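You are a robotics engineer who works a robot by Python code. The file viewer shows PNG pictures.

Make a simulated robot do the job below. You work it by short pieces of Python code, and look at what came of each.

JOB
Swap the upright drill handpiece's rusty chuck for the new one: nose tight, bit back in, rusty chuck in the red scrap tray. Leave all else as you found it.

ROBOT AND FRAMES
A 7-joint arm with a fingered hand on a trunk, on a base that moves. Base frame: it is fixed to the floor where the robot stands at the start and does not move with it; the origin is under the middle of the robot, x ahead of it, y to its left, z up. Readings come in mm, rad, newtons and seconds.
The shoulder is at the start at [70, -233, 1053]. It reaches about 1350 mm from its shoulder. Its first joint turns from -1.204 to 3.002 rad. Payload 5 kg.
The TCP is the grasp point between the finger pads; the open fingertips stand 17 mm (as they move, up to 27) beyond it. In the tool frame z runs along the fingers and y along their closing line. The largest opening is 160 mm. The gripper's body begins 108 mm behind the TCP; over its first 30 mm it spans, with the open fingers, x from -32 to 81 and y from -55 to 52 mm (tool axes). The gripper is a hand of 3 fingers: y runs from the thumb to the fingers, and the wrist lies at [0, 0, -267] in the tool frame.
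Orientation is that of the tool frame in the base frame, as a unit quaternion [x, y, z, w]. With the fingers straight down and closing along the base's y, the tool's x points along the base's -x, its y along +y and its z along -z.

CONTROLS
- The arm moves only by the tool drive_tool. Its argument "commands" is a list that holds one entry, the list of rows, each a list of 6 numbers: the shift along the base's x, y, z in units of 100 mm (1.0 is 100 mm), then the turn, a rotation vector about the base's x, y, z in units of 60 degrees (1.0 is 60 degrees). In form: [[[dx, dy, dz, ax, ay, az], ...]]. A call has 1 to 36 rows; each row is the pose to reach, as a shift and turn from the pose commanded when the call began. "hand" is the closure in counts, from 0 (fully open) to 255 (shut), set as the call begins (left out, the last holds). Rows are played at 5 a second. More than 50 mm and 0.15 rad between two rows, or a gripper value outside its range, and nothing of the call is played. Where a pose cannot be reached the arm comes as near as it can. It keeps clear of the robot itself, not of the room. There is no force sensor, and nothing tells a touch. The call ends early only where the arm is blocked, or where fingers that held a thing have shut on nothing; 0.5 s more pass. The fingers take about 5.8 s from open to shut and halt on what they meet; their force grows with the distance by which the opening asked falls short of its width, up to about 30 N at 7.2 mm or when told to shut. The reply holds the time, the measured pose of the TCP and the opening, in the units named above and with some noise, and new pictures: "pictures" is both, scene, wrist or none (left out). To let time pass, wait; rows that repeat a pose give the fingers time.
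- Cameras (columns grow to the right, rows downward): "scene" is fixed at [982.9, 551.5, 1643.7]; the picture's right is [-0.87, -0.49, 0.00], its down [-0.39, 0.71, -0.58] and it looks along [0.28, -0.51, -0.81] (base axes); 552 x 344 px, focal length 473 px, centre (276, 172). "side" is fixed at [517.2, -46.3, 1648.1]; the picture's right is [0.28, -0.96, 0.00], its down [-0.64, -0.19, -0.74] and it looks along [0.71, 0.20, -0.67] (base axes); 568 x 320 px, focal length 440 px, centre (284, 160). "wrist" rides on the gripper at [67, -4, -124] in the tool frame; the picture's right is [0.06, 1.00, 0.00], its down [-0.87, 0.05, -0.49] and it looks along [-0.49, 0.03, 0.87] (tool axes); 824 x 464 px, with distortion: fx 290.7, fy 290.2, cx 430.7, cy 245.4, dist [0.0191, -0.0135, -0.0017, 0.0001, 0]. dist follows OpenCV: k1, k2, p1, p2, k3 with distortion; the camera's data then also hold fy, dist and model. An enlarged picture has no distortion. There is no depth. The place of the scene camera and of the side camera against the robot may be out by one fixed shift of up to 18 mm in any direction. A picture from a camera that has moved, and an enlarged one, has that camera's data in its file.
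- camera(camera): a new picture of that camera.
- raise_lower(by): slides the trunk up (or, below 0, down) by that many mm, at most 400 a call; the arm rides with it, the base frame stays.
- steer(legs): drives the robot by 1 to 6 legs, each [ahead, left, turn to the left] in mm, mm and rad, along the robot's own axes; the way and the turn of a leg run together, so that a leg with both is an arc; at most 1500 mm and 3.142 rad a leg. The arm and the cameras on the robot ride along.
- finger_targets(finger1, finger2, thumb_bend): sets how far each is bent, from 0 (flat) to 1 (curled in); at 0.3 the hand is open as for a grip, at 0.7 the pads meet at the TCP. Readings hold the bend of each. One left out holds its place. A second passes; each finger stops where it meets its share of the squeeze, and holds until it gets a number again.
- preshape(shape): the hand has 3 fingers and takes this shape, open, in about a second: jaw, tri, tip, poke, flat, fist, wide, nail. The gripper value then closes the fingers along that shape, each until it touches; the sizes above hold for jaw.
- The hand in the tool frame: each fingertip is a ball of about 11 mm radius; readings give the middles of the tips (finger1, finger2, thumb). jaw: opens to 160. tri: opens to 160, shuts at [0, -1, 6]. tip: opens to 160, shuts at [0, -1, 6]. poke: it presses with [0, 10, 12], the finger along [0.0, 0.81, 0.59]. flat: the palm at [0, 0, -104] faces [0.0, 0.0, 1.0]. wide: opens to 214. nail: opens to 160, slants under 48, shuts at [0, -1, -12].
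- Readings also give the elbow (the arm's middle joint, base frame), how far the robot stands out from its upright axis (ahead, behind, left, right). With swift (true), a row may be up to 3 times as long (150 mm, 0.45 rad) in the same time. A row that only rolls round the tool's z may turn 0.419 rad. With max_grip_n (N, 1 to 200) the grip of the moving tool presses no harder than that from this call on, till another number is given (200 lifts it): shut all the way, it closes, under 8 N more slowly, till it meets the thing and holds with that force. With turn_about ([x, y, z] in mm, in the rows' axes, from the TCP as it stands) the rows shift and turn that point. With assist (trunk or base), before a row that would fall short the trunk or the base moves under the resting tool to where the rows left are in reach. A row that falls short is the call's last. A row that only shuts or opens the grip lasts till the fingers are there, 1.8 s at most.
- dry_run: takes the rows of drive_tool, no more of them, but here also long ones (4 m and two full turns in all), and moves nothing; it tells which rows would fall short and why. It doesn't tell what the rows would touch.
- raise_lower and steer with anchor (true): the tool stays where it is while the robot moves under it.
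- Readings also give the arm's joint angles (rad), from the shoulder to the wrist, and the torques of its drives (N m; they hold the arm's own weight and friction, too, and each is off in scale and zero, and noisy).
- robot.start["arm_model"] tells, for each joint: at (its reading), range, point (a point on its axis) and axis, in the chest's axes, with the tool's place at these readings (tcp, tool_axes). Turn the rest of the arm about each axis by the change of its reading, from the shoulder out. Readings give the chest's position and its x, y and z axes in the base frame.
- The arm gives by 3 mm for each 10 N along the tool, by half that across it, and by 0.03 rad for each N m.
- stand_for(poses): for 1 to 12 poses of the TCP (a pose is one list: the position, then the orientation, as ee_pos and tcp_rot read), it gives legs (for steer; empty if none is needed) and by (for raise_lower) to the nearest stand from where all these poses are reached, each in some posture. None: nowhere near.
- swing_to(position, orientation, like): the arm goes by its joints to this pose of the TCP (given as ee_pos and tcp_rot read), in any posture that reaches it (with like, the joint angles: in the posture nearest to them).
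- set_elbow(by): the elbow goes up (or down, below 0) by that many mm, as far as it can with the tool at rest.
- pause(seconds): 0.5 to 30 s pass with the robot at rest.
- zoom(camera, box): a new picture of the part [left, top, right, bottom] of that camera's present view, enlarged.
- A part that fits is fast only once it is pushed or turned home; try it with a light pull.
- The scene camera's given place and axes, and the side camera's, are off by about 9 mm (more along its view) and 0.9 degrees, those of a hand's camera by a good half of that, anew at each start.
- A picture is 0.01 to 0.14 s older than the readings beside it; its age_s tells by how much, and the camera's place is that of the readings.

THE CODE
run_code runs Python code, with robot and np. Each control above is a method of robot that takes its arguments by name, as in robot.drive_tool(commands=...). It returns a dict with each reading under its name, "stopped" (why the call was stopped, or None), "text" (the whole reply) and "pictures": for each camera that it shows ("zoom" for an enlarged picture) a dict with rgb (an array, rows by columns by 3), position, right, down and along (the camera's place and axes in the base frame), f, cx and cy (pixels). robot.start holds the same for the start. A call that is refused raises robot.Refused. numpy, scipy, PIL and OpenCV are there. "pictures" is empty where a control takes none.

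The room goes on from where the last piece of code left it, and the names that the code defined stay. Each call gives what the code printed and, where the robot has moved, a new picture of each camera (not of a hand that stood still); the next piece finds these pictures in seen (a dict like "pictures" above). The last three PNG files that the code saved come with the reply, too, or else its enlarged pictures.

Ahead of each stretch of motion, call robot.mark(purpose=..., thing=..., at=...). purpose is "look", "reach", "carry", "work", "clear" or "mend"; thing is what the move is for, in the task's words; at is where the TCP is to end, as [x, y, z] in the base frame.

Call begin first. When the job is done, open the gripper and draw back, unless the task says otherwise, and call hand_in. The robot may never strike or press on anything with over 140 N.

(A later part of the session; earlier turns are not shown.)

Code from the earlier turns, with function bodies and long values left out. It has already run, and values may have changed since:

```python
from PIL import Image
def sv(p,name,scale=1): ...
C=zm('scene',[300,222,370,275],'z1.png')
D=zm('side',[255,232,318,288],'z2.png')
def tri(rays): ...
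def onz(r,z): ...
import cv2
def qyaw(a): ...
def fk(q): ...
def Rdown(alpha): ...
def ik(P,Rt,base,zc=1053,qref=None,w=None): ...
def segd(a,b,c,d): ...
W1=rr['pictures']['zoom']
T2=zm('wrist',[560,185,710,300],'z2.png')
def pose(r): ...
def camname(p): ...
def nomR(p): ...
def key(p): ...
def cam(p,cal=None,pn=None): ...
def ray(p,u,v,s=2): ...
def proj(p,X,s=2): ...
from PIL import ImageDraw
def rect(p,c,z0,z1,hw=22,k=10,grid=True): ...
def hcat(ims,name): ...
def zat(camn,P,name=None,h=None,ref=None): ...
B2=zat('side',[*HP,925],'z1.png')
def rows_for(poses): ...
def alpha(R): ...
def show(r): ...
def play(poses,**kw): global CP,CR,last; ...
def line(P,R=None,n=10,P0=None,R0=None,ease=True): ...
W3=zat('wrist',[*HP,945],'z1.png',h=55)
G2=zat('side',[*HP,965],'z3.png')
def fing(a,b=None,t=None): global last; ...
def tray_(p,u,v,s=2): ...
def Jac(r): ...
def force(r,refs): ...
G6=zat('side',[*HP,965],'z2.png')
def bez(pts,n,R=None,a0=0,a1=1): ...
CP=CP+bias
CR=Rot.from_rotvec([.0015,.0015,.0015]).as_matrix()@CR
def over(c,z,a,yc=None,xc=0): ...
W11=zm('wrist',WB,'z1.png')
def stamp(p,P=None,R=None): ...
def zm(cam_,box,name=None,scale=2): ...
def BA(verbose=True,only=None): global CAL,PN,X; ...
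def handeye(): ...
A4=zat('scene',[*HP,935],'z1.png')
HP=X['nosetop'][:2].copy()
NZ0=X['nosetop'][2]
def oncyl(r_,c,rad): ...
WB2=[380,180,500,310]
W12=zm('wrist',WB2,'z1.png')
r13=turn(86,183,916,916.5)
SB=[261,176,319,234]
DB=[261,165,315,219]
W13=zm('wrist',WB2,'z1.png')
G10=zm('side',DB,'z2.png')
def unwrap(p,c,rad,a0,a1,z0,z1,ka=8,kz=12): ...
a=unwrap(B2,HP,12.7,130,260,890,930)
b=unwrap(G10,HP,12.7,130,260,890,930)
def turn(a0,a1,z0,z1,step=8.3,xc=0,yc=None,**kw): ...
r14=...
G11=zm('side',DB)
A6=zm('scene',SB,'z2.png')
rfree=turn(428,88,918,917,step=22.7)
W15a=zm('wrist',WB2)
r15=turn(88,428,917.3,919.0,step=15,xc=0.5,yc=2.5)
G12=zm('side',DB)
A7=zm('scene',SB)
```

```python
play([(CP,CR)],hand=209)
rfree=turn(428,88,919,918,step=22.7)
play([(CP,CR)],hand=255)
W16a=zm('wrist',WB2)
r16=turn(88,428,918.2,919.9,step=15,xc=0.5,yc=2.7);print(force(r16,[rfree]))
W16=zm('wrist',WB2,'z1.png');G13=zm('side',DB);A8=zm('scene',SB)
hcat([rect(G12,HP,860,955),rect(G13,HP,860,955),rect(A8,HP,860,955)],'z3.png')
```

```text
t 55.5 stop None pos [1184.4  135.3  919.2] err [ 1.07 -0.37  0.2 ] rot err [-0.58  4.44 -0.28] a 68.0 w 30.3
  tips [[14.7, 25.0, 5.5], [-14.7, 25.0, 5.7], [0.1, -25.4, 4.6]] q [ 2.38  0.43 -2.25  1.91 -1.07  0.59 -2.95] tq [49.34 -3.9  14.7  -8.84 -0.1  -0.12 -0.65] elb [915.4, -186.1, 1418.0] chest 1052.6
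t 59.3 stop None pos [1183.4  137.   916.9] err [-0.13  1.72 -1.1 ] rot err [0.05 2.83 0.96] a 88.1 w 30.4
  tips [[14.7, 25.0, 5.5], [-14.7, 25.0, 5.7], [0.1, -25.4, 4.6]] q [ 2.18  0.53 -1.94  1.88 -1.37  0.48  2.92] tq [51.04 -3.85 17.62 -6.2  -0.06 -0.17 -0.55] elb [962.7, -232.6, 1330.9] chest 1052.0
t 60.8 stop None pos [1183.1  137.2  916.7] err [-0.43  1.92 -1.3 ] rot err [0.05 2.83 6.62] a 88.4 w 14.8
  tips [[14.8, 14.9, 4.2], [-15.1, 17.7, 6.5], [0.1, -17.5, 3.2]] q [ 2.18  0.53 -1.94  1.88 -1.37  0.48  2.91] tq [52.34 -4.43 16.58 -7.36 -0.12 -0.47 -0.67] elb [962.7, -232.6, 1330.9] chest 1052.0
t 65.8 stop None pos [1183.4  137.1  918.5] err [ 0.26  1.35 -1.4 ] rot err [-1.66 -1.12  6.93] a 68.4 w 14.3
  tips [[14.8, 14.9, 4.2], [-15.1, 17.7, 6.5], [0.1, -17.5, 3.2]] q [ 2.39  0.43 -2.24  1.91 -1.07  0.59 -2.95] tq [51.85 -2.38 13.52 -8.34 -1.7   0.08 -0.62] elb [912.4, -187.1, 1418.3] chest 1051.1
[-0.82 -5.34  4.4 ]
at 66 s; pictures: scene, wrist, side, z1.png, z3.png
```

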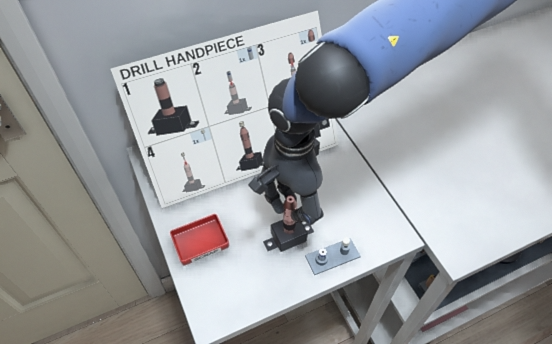

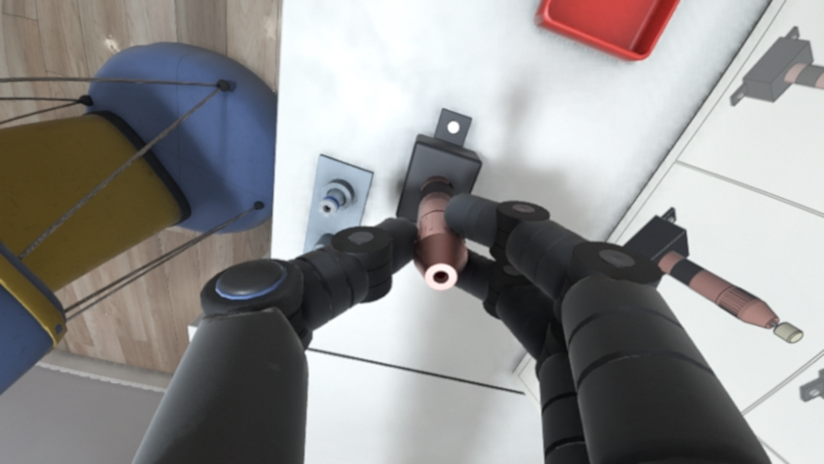

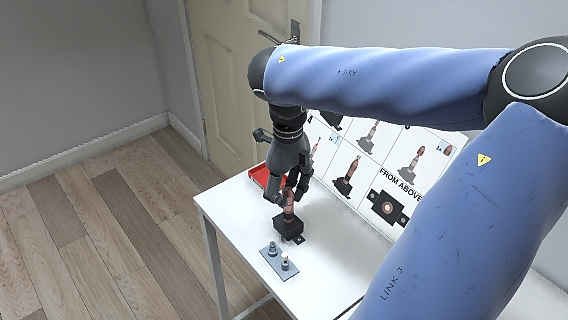

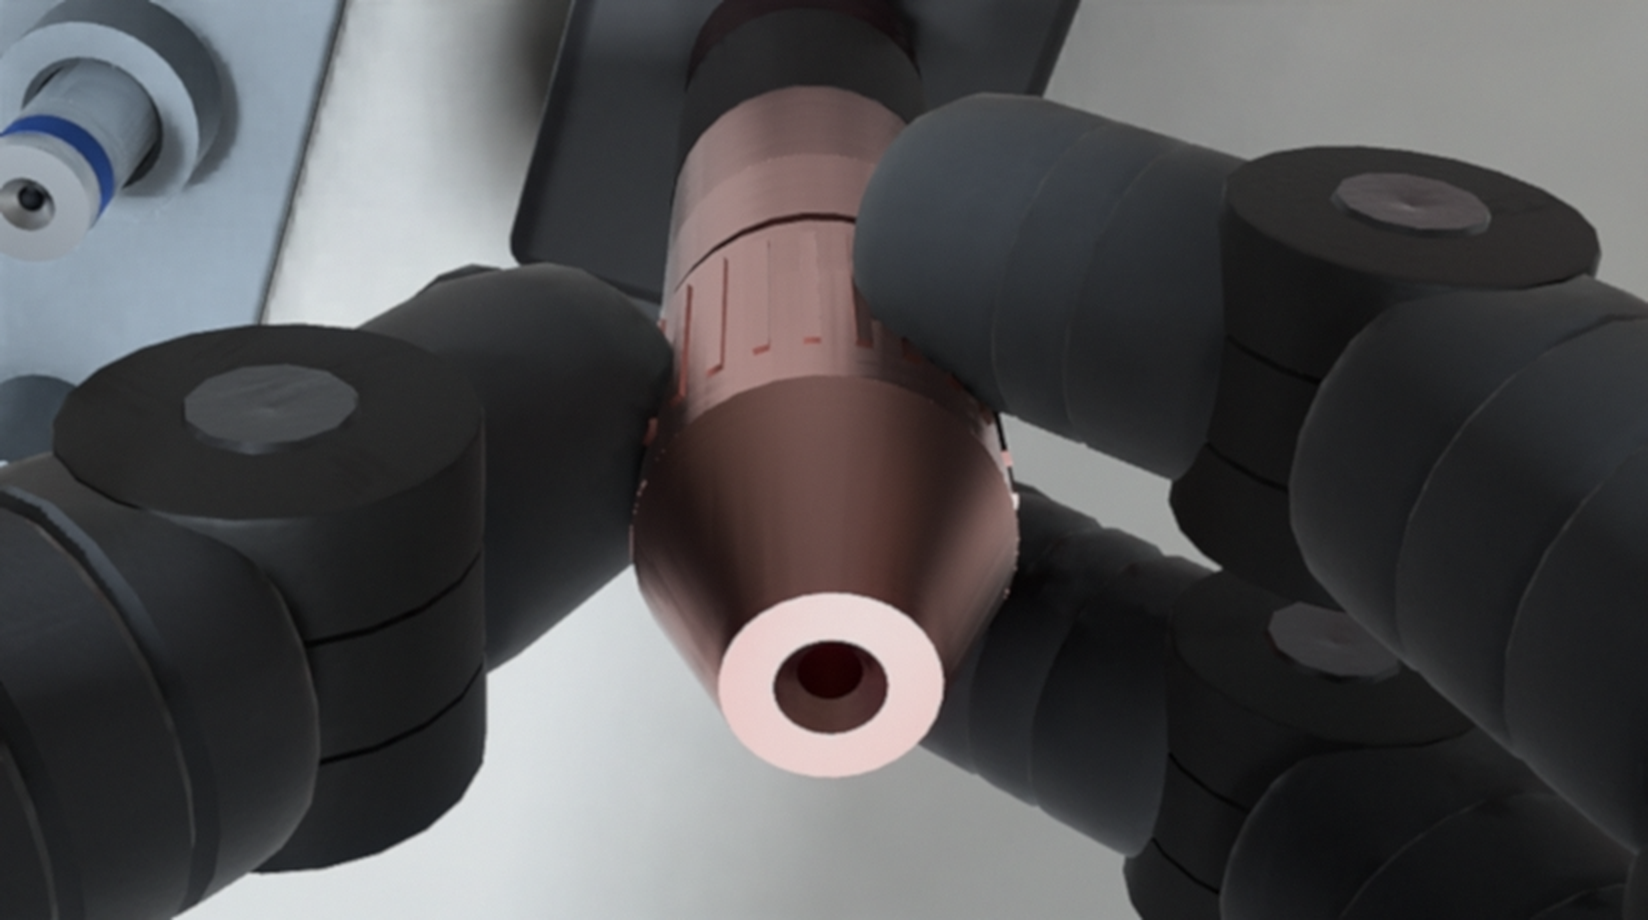

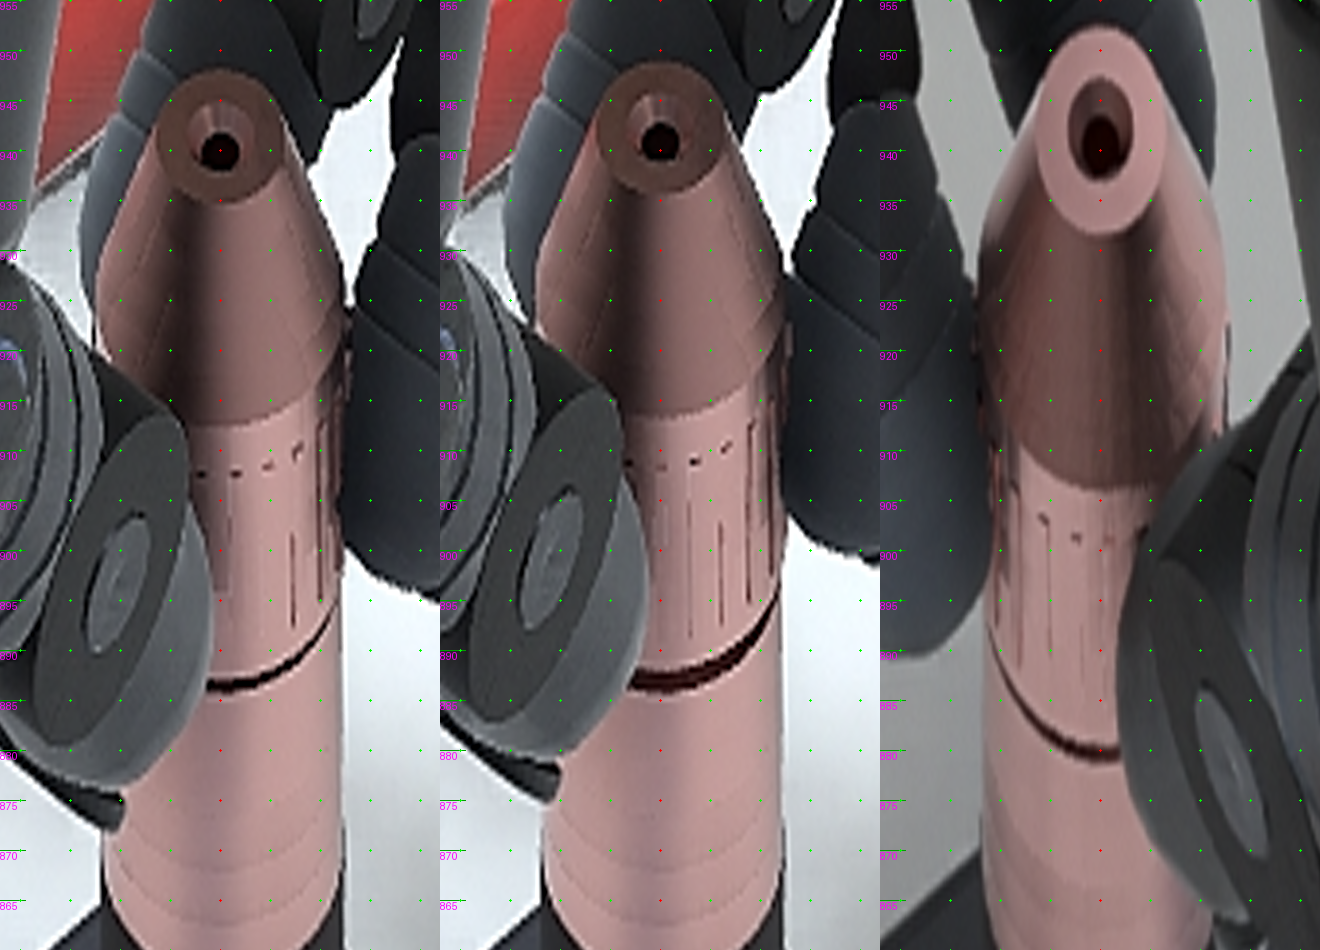

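```python
HP0=HP.copy();HP=HP0+[0,0.3]
play([(CP,CR)],hand=209)
rfree=turn(428,88,919.9,919,step=22.7)
play([(CP,CR)],hand=255)
W17a=zm('wrist',WB2)
r17=turn(88,428,919.2,921.0,step=15,xc=0.2,yc=2.7);print(force(r17,[rfree]))
W17=zm('wrist',WB2,'z1.png');G14=zm('side',DB);A9=zm('scene',SB)
hcat([rect(G13,HP0,860,955),rect(G14,HP0,860,955),rect(A9,HP0,860,955)],'z3.png')
```

```text
t 67.3 stop None pos [1183.6  136.5  920.2] err [0.46 0.75 0.3 ] rot err [ 0.    0.   -0.28] a 68.0 w 28.5
  tips [[14.9, 25.1, 5.7], [-15.3, 24.4, 5.5], [0.2, -26.1, 5.4]] q [ 2.39  0.43 -2.24  1.91 -1.07  0.59 -2.95] tq [48.61 -4.73 14.9  -9.41 -0.03 -0.16 -0.6 ] elb [912.4, -187.1, 1418.3] chest 1051.6
t 71.1 stop None pos [1184.2  135.1  919. ] err [ 0.67 -0.48  0.  ] rot err [ 2.93  5.61 -1.86] a 87.9 w 27.7
  tips [[14.9, 25.1, 5.7], [-15.3, 24.4, 5.5], [0.2, -26.1, 5.4]] q [ 2.19  0.53 -1.94  1.88 -1.37  0.48  2.91] tq [50.88 -3.94 18.   -5.92  0.   -0.01 -0.53] elb [957.6, -232.4, 1329.6] chest 1050.6
t 72.6 stop None pos [1182.8  135.9  918.3] err [-0.73  0.32 -0.7 ] rot err [2.88 2.78 0.96] a 88.1 w 13.3
  tips [[15.2, 15.2, 6.5], [-14.7, 15.0, 5.3], [-0.6, -17.8, 3.7]] q [ 2.19  0.53 -1.94  1.88 -1.37  0.48  2.91] tq [51.37 -4.04 17.56 -7.61  0.29 -1.08 -0.48] elb [959.6, -231.3, 1331.9] chest 1050.6
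t 77.8 stop None pos [1183.8  137.   921.2] err [0.55 0.68 0.2 ] rot err [ 0.54  2.78 -0.28] a 68.0 w 13.2
  tips [[14.7, 17.1, 6.3], [-14.7, 15.0, 5.3], [0.3, -16.8, 4.1]] q [ 2.43  0.4  -2.31  1.91 -0.99  0.62 -2.93] tq [49.94 -3.3  14.16 -7.92  0.   -0.33 -0.52] elb [904.2, -169.0, 1438.5] chest 1051.4
[ 2.1  -0.73 -0.53]
at 78 s; pictures: scene, wrist, side, z1.png, z3.png
```

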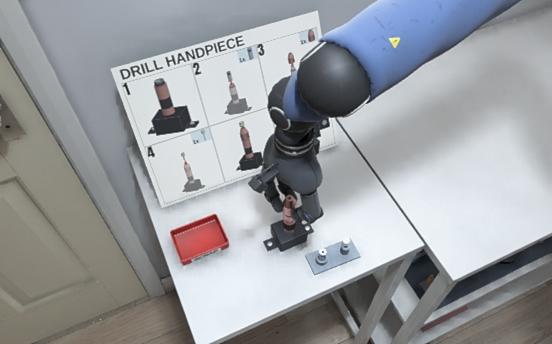

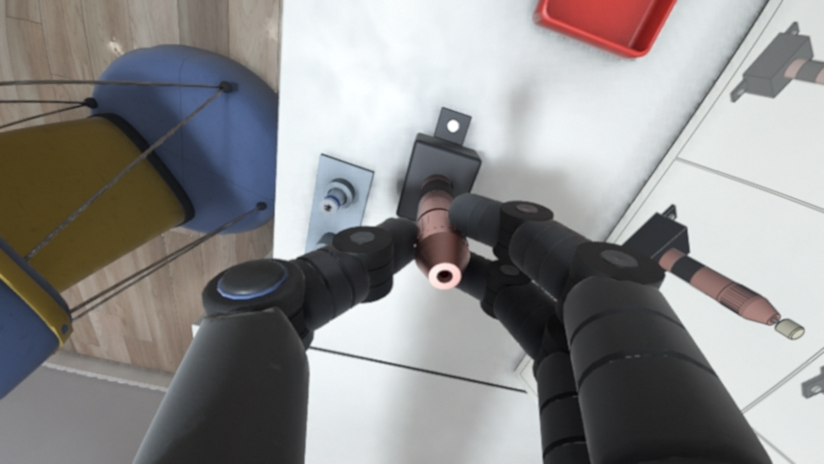

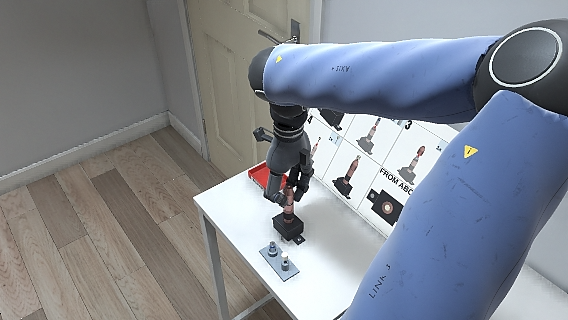

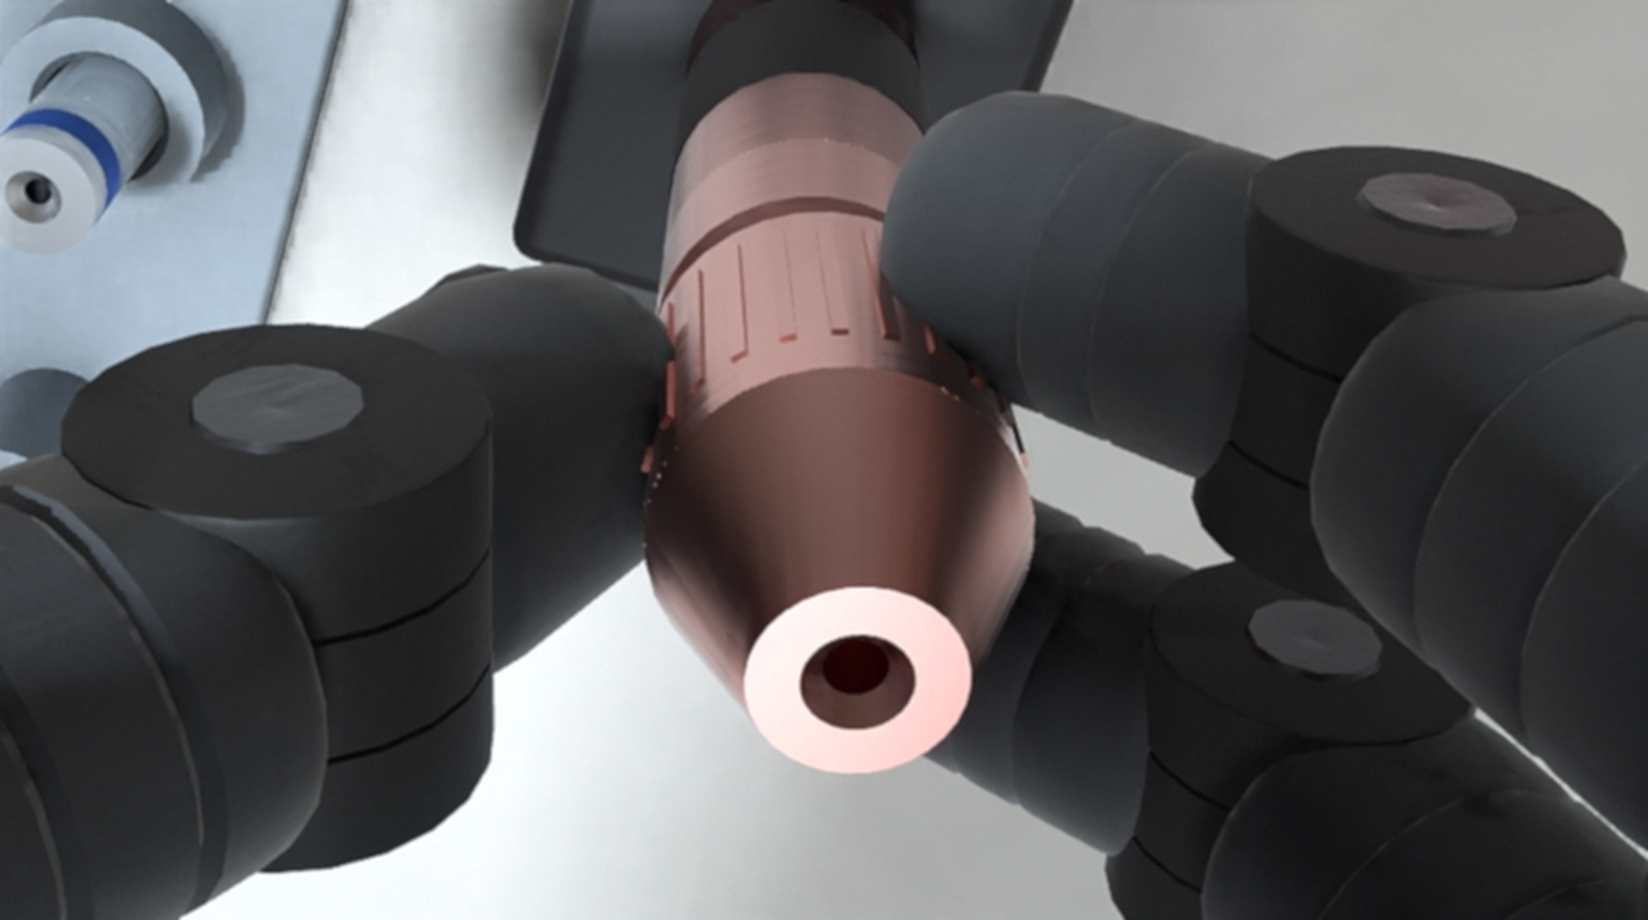

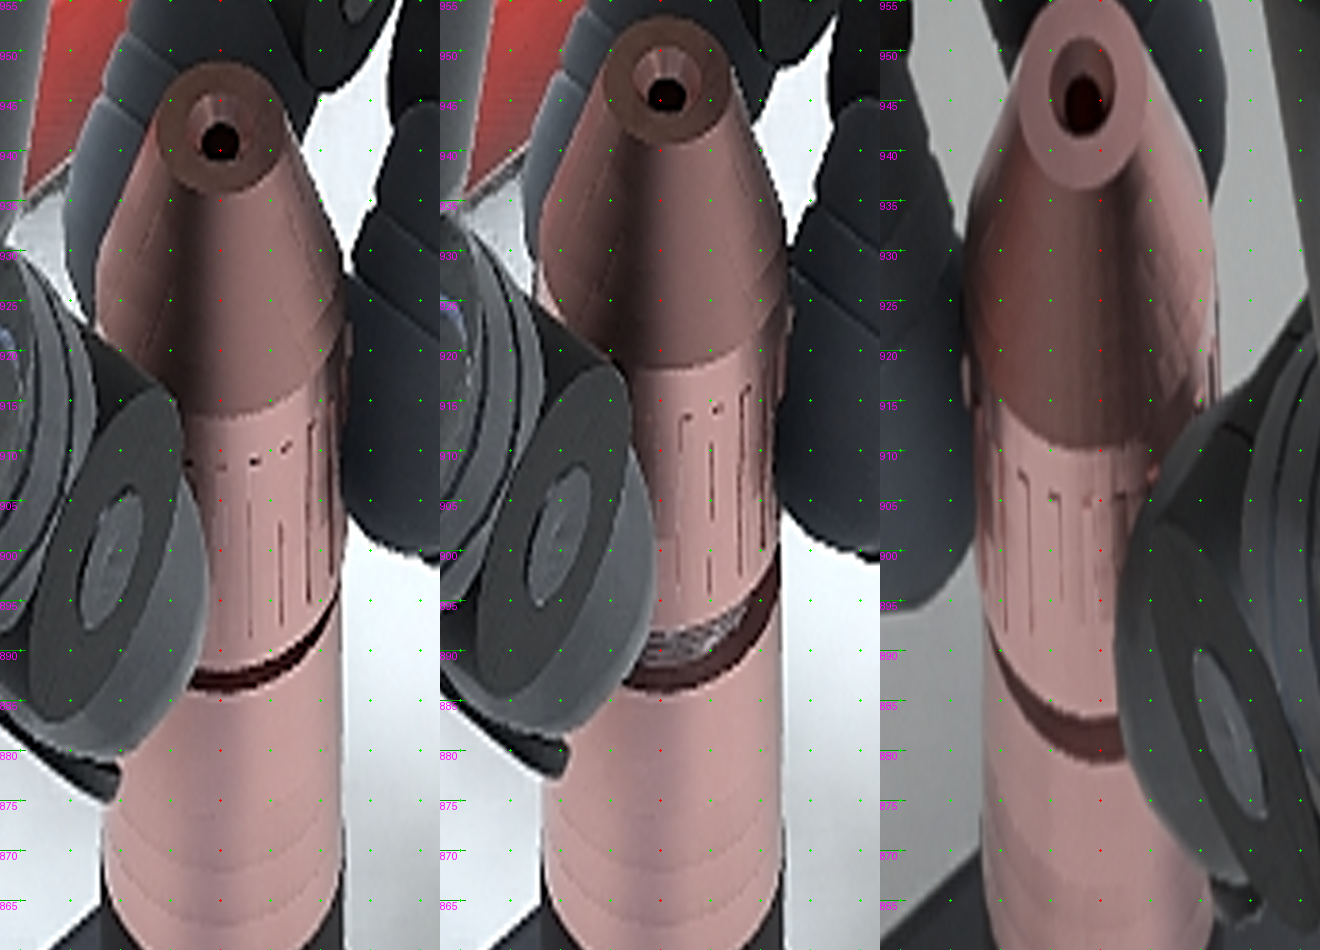

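```python
HP=HP0.copy()
print('nails',tri([ray(G2,742,361),ray(W3,272,486)]),tri([ray(G2,462,243),ray(W3,1190,758)]),W3['tool'][0])
print('thumb nail',tri([ray(A4,742,510),ray(W11,207,301)]),W11['tool'][0])
uv=proj(G14,np.r_[HP0,947.1]+0.55*np.array([.26,-.965,0]));uv2=proj(A9,np.r_[HP0,946.5]-1.8*np.array([-.9,-.44,0]))
print('nose top',tri([ray(G14,*uv),ray(A9,*uv2),ray(W17,858,683)]),CP)
K1=zm('side',[170,175,224,229],'z1.png');K2=zm('scene',[165,208,235,272],'z2.png')
```

```text
nails (array([1178.7 ,   99.56,  970.03]), array([0.15, 0.15])) (array([1195.65,  158.43,  968.22]), array([0.28, 0.28])) [1185.75  132.64  986.57]
thumb nail (array([1149.84,  143.57,  930.09]), array([0.03, 0.03])) [1184.4   134.15  948.  ]
nose top (array([1187.95,  135.15,  945.01]), array([0.05, 0.08, 0.09])) [1183.25  136.32  921.  ]
at 78 s; pictures: z1.png, z2.png
```

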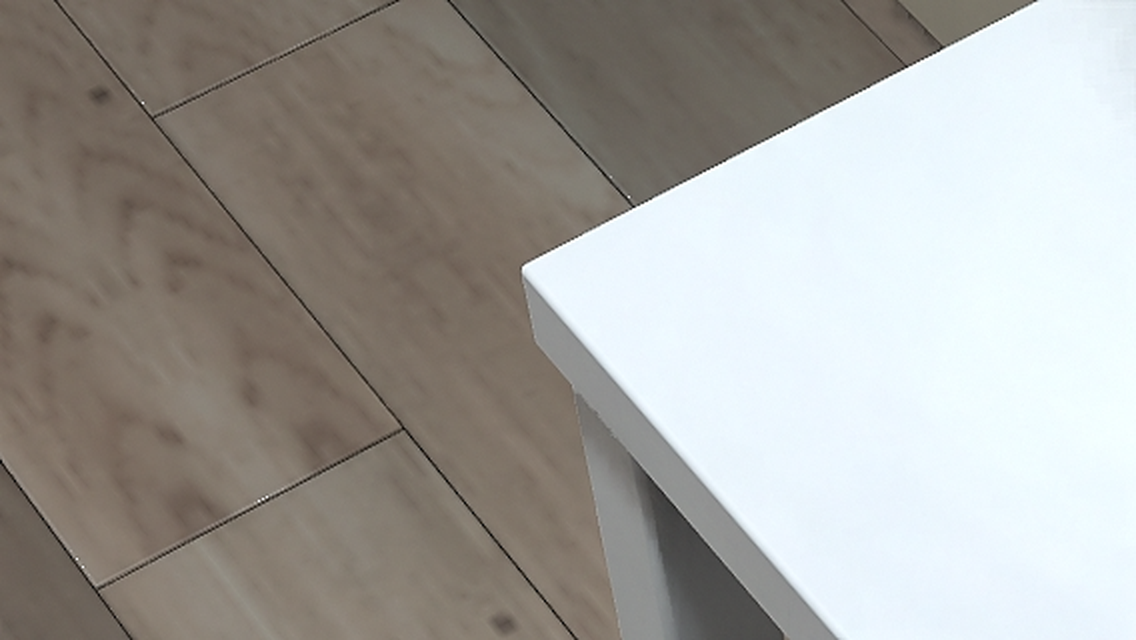

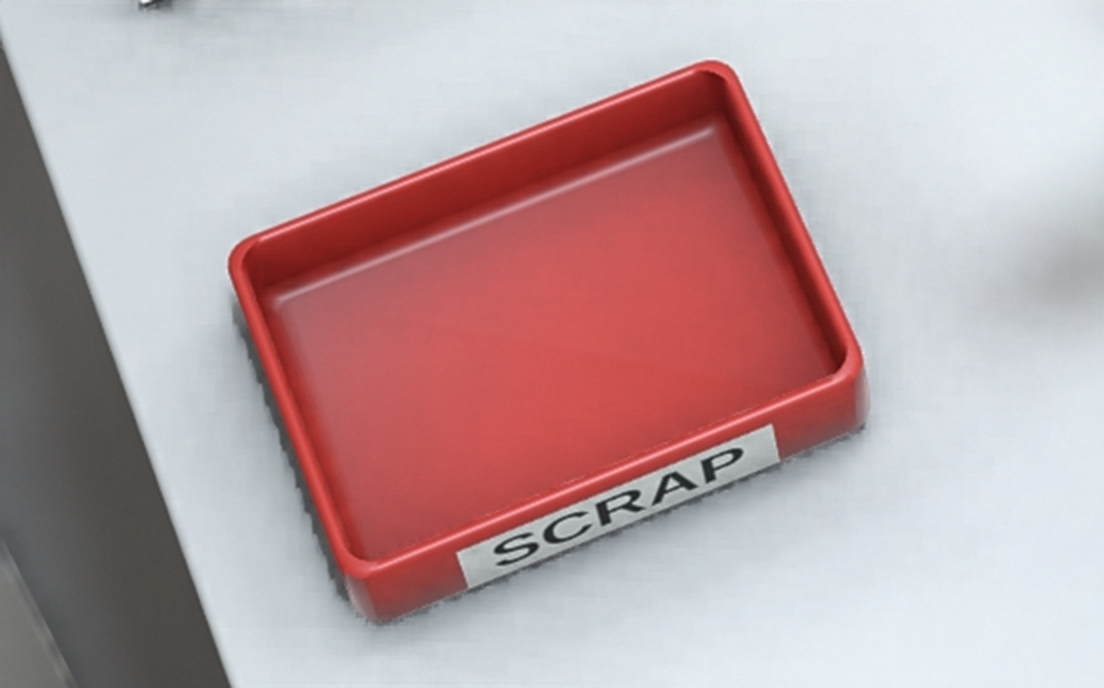

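```python
print('table corner',tri([ray(K1,521,267),ray(T2,557,65)]))
for a,b in [((365,568),(99,48)),((856,366),(344,281)),((722,64),(594,142))]: print('tray',tri([ray(K2,*a),ray(B2,*b)]))
print('tray bottom',tri([ray(K2,866,428),ray(B2,347,349)]),'plate bottom',tri([ray(D,630,588),ray(C,923,359),ray(W1,569,70)]))
NS=np.array([1195.,250.])
tg,Rt=over(NS,820,68,3.5)
robot.mark(purpose='carry',thing='nose',at=[tg[0],tg[1],816])
r18=play(line(CP+[-0.7,0,36],None,7));print(force(r18,[r17]))
G15=zm('side',DB,'z1.png');A10=zm('scene',SB,'z2.png');W18=zm('wrist',WB2)
```

```text
table corner (array([1220.78,  405.82,  795.86]), array([0.48, 0.48]))
tray (array([1332.16,  289.15,  822.31]), array([0., 0.]))
tray (array([1278.19,  212.79,  821.34]), array([0.16, 0.16]))
tray (array([1334.68,  171.64,  821.81]), array([0.2, 0.2]))
tray bottom (array([1278.19,  213.15,  798.65]), array([0.6, 0.6])) plate bottom (array([1042.93,   86.25,  798.98]), array([0.05, 0.09, 0.12]))
t 79.8 stop None pos [1182.8  136.8  957.4] err [0.25 0.48 0.4 ] rot err [ 2.2   3.9  -4.71] a 67.7 w 13.2
  tips [[14.7, 17.1, 6.3], [-14.7, 15.0, 5.3], [0.3, -16.8, 4.1]] q [ 2.47  0.4  -2.3   1.89 -1.02  0.67 -2.95] tq [48.94 -4.64 13.53 -9.4  -0.03 -0.2  -0.58] elb [886.5, -172.5, 1453.1] chest 1051.4
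[ 0.11 -0.11  2.02]
at 80 s; pictures: scene, wrist, side, z1.png, z2.png
```

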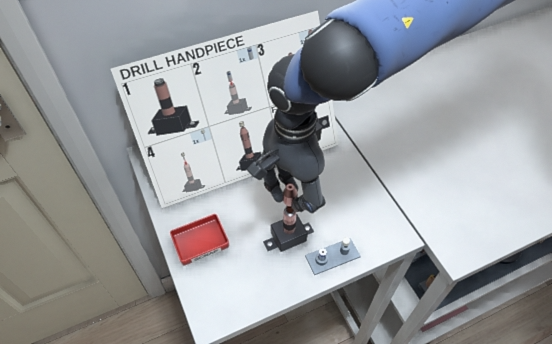

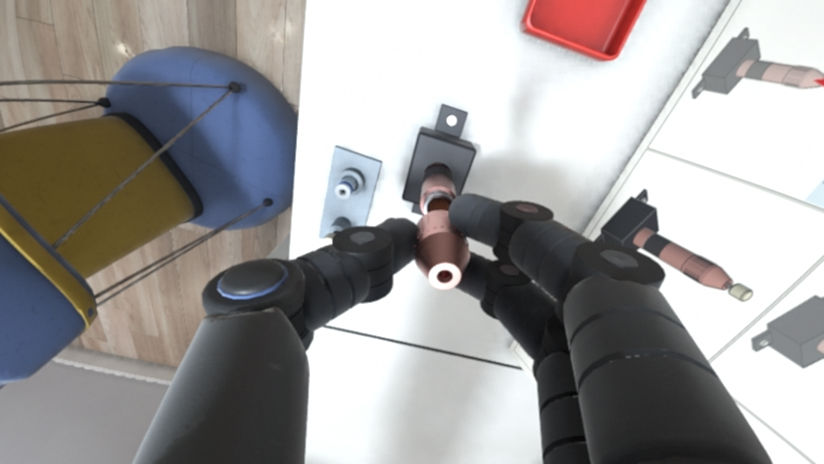

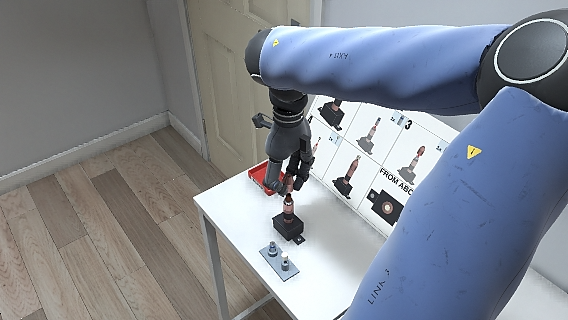

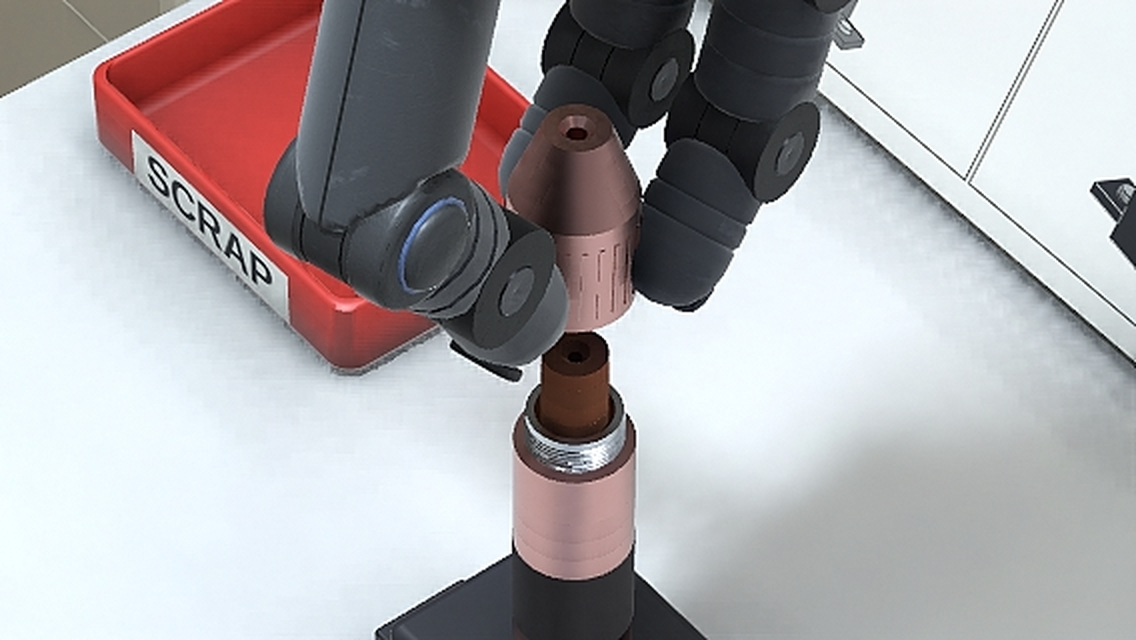

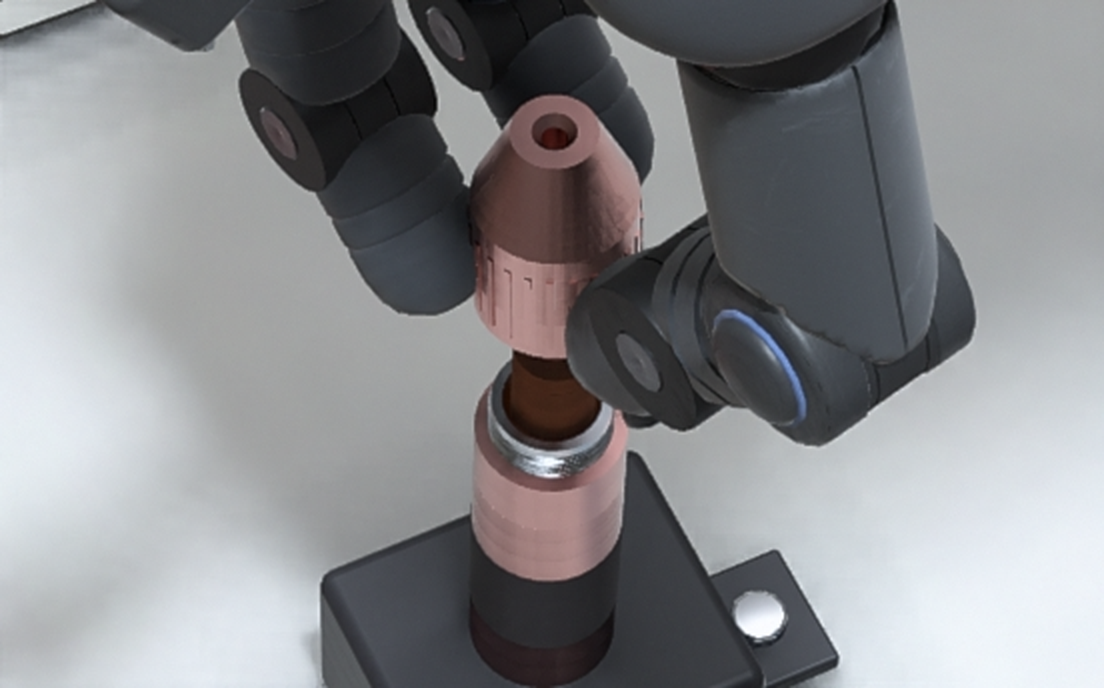

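```python
tg,Rt=over(NS,816.2,64,3.5)
ps=bez([CP+[3,40,6],[tg[0],tg[1],965],[tg[0],tg[1],860],tg+[0,0,8],tg],16,R=Rt)
print(np.array([p for p,_ in ps]).round())
r19=play(ps);print(force(r19,[r18]))
G16=zat('side',np.r_[NS,815],'z1.png');A11=zat('scene',np.r_[NS,815],'z2.png');W19=zm('wrist',WB2,'z3.png')
```

```text
[[1183.  139.  957.]
 [1183.  145.  958.]
 [1184.  157.  959.]
 [1185.  172.  958.]
 [1187.  190.  953.]
 [1188.  208.  942.]
 [1190.  224.  926.]
 [1191.  236.  905.]
 [1191.  244.  882.]
 [1192.  249.  860.]
 [1192.  251.  843.]
 [1192.  251.  830.]
 [1192.  252.  823.]
 [1192.  252.  818.]
 [1192.  252.  817.]
 [1192.  252.  816.]]
t 83.1 stop None pos [1191.5  252.8  818.4] err [-0.35  1.27  2.2 ] rot err [ 5.51 -1.27 -2.57] a 63.9 w 13.6
  tips [[15.3, 15.7, 5.5], [-14.7, 15.0, 5.3], [0.3, -16.8, 4.1]] q [ 2.23  0.24 -2.23  1.86 -0.94  0.48 -2.7 ] tq [48.65  1.8  11.78 -7.79  0.06 -0.55 -0.62] elb [987.3, -88.0, 1373.4] chest 1052.6
[ 0.77 -0.19 -4.11]
at 83 s; pictures: scene, wrist, side, z1.png, z2.png, z3.png
```

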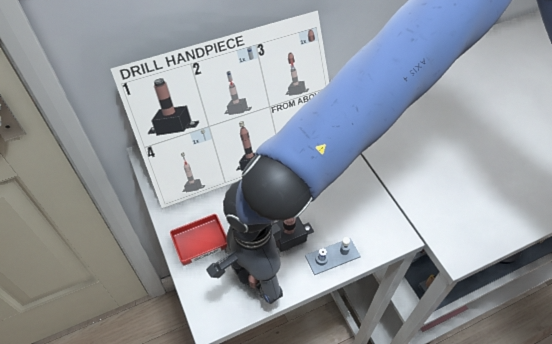

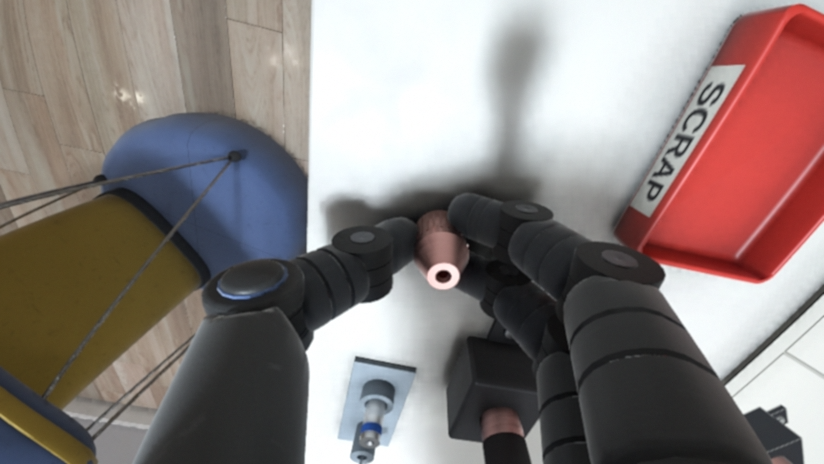

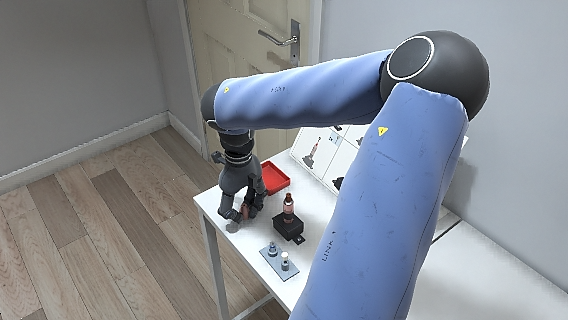

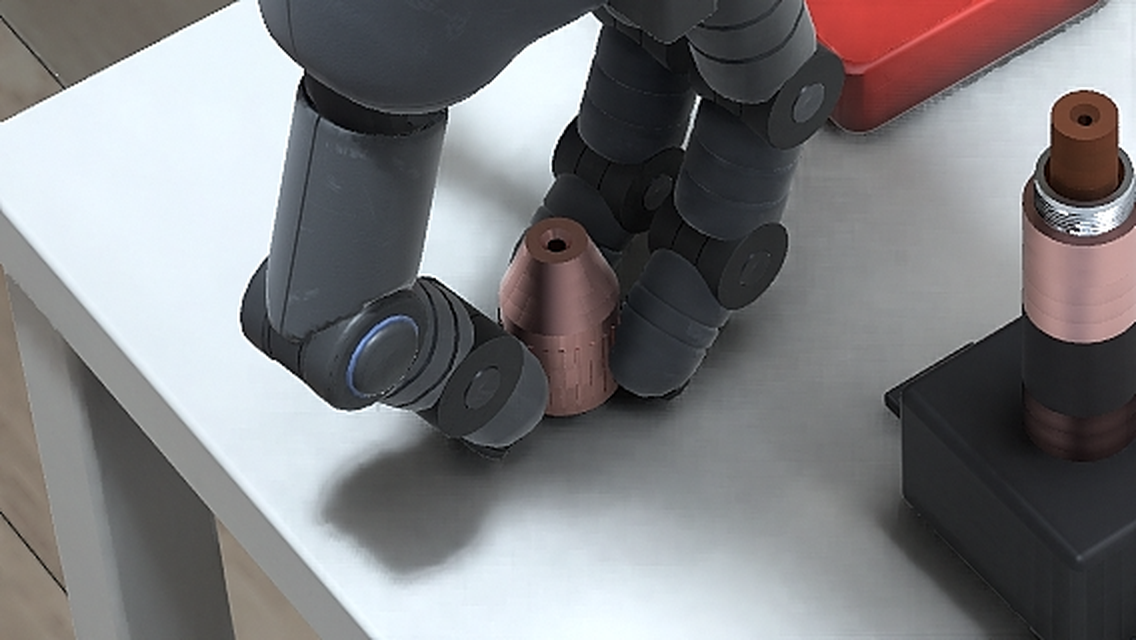

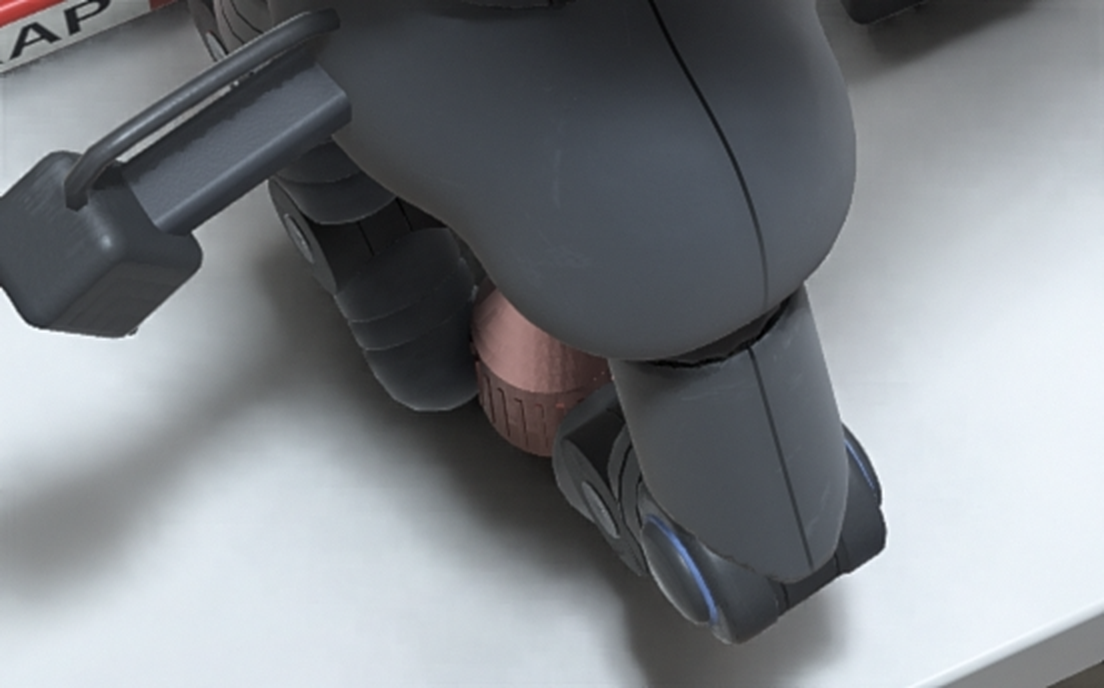

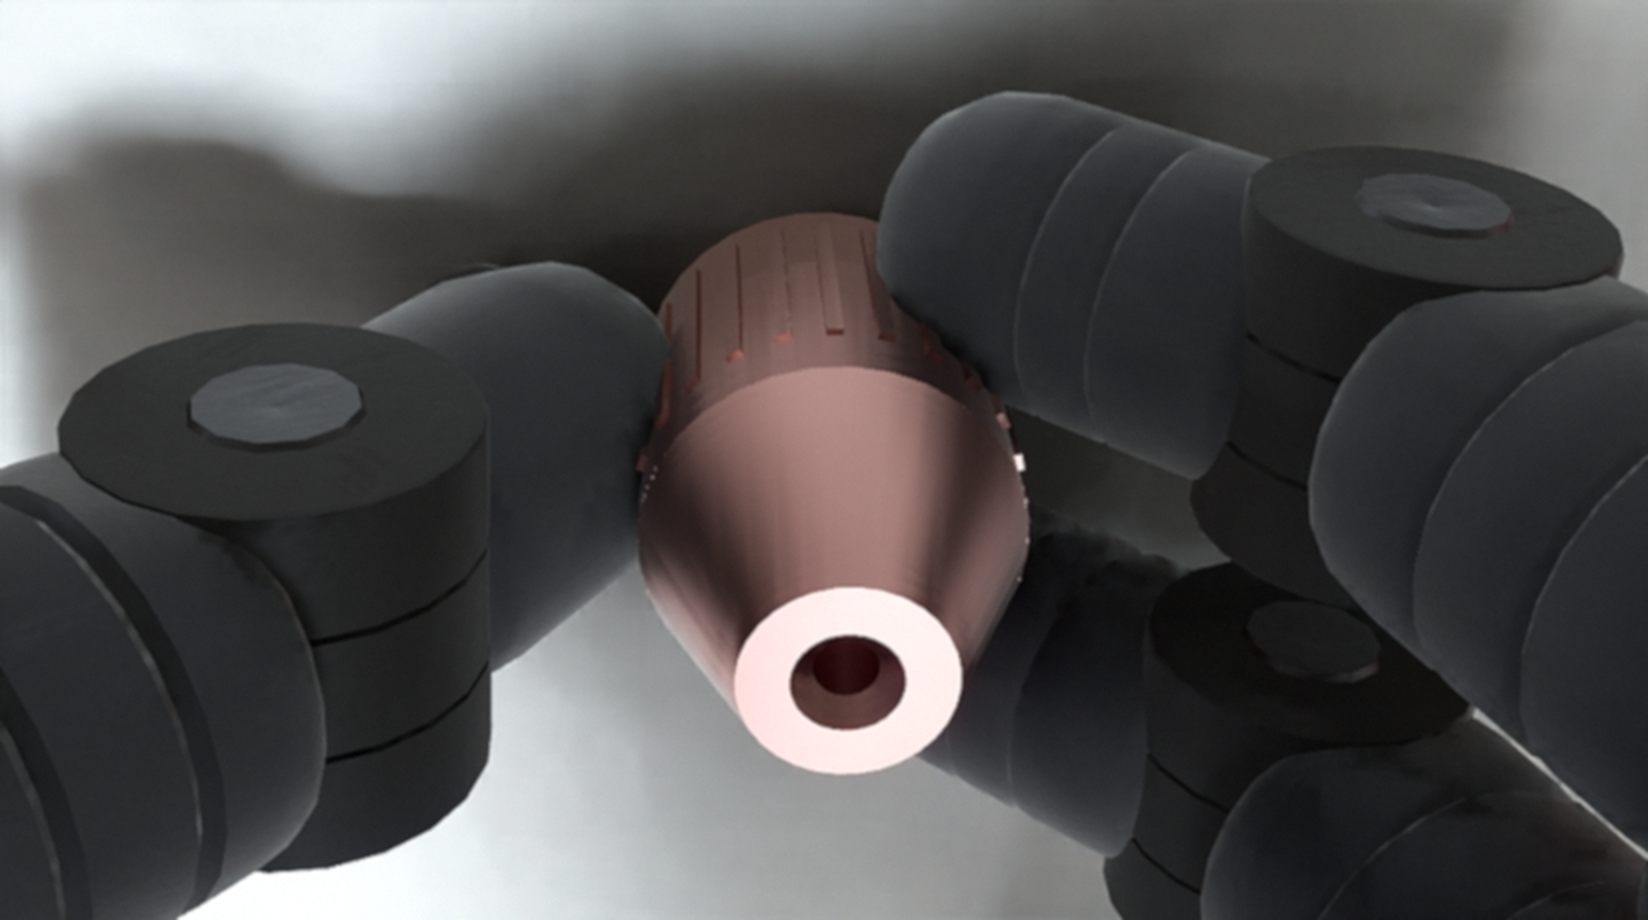

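```python
robot.mark(purpose='clear',thing='nose',at=(CP+[0,0,40]).tolist())
play([(CP,CR)],hand=203)
play(line(CP+[0,0,36],None,4,ease=False))
W20=zm('wrist',WB2,'z3.png')
tg,Rt=over(HP,940,68,3.3)
robot.mark(purpose='reach',thing='rusty chuck',at=[tg[0],tg[1],922])
r21=play(bez([CP+[0,0,90],[CP[0],CP[1]-30,975],[tg[0],tg[1],985],[tg[0],tg[1],965],tg],13,R=Rt),hand=225)
W21=zm('wrist',WB2,'z1.png');G17=zm('side',DB);A12=zm('scene',SB);W21b=zm('wrist',[380,10,480,140])
hcat([rect(G15,HP,880,945),rect(G17,HP,880,945),rect(A12,HP,880,945)],'z2.png')
```

```text
t 84.8 stop None pos [1192.3  252.7  815.3] err [ 0.45  1.17 -0.9 ] rot err [ 5.51 -1.27 -2.57] a 63.9 w 27.8
  tips [[14.6, 20.2, 3.7], [-15.0, 17.0, 3.1], [0.4, -16.1, 0.0]] q [ 2.23  0.24 -2.23  1.86 -0.94  0.48 -2.7 ] tq [52.75  2.92 13.84 -6.73  0.12 -0.23 -0.42] elb [987.7, -88.0, 1371.1] chest 1052.4
t 86.0 stop None pos [1191.7  251.7  852.1] err [-0.15  0.17 -0.1 ] rot err [ 7.21 -0.21  0.19] a 64.0 w 33.6
  tips [[15.1, 26.5, 5.4], [-14.5, 27.0, 6.2], [0.3, -29.7, 4.1]] q [ 2.28  0.25 -2.23  1.85 -0.95  0.54 -2.71] tq [52.83  2.16 13.89 -8.99 -0.11 -0.1  -0.46] elb [972.4, -86.7, 1396.0] chest 1052.5
t 89.0 stop None pos [1181.8  137.   940.7] err [-0.97  0.57  0.7 ] rot err [ 3.9  -2.2  -0.28] a 68.0 w 19.0
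  tips [[14.8, 20.3, 5.6], [-15.6, 19.8, 6.5], [0.2, -20.6, 4.6]] q [ 2.45  0.4  -2.3   1.9  -1.01  0.64 -2.94] tq [48.04 -3.45 13.84 -8.85 -0.03 -0.41 -0.67] elb [891.8, -175.1, 1442.4] chest 1052.9
at 89 s; pictures: scene, wrist, side, z3.png, z1.png, z2.png
```

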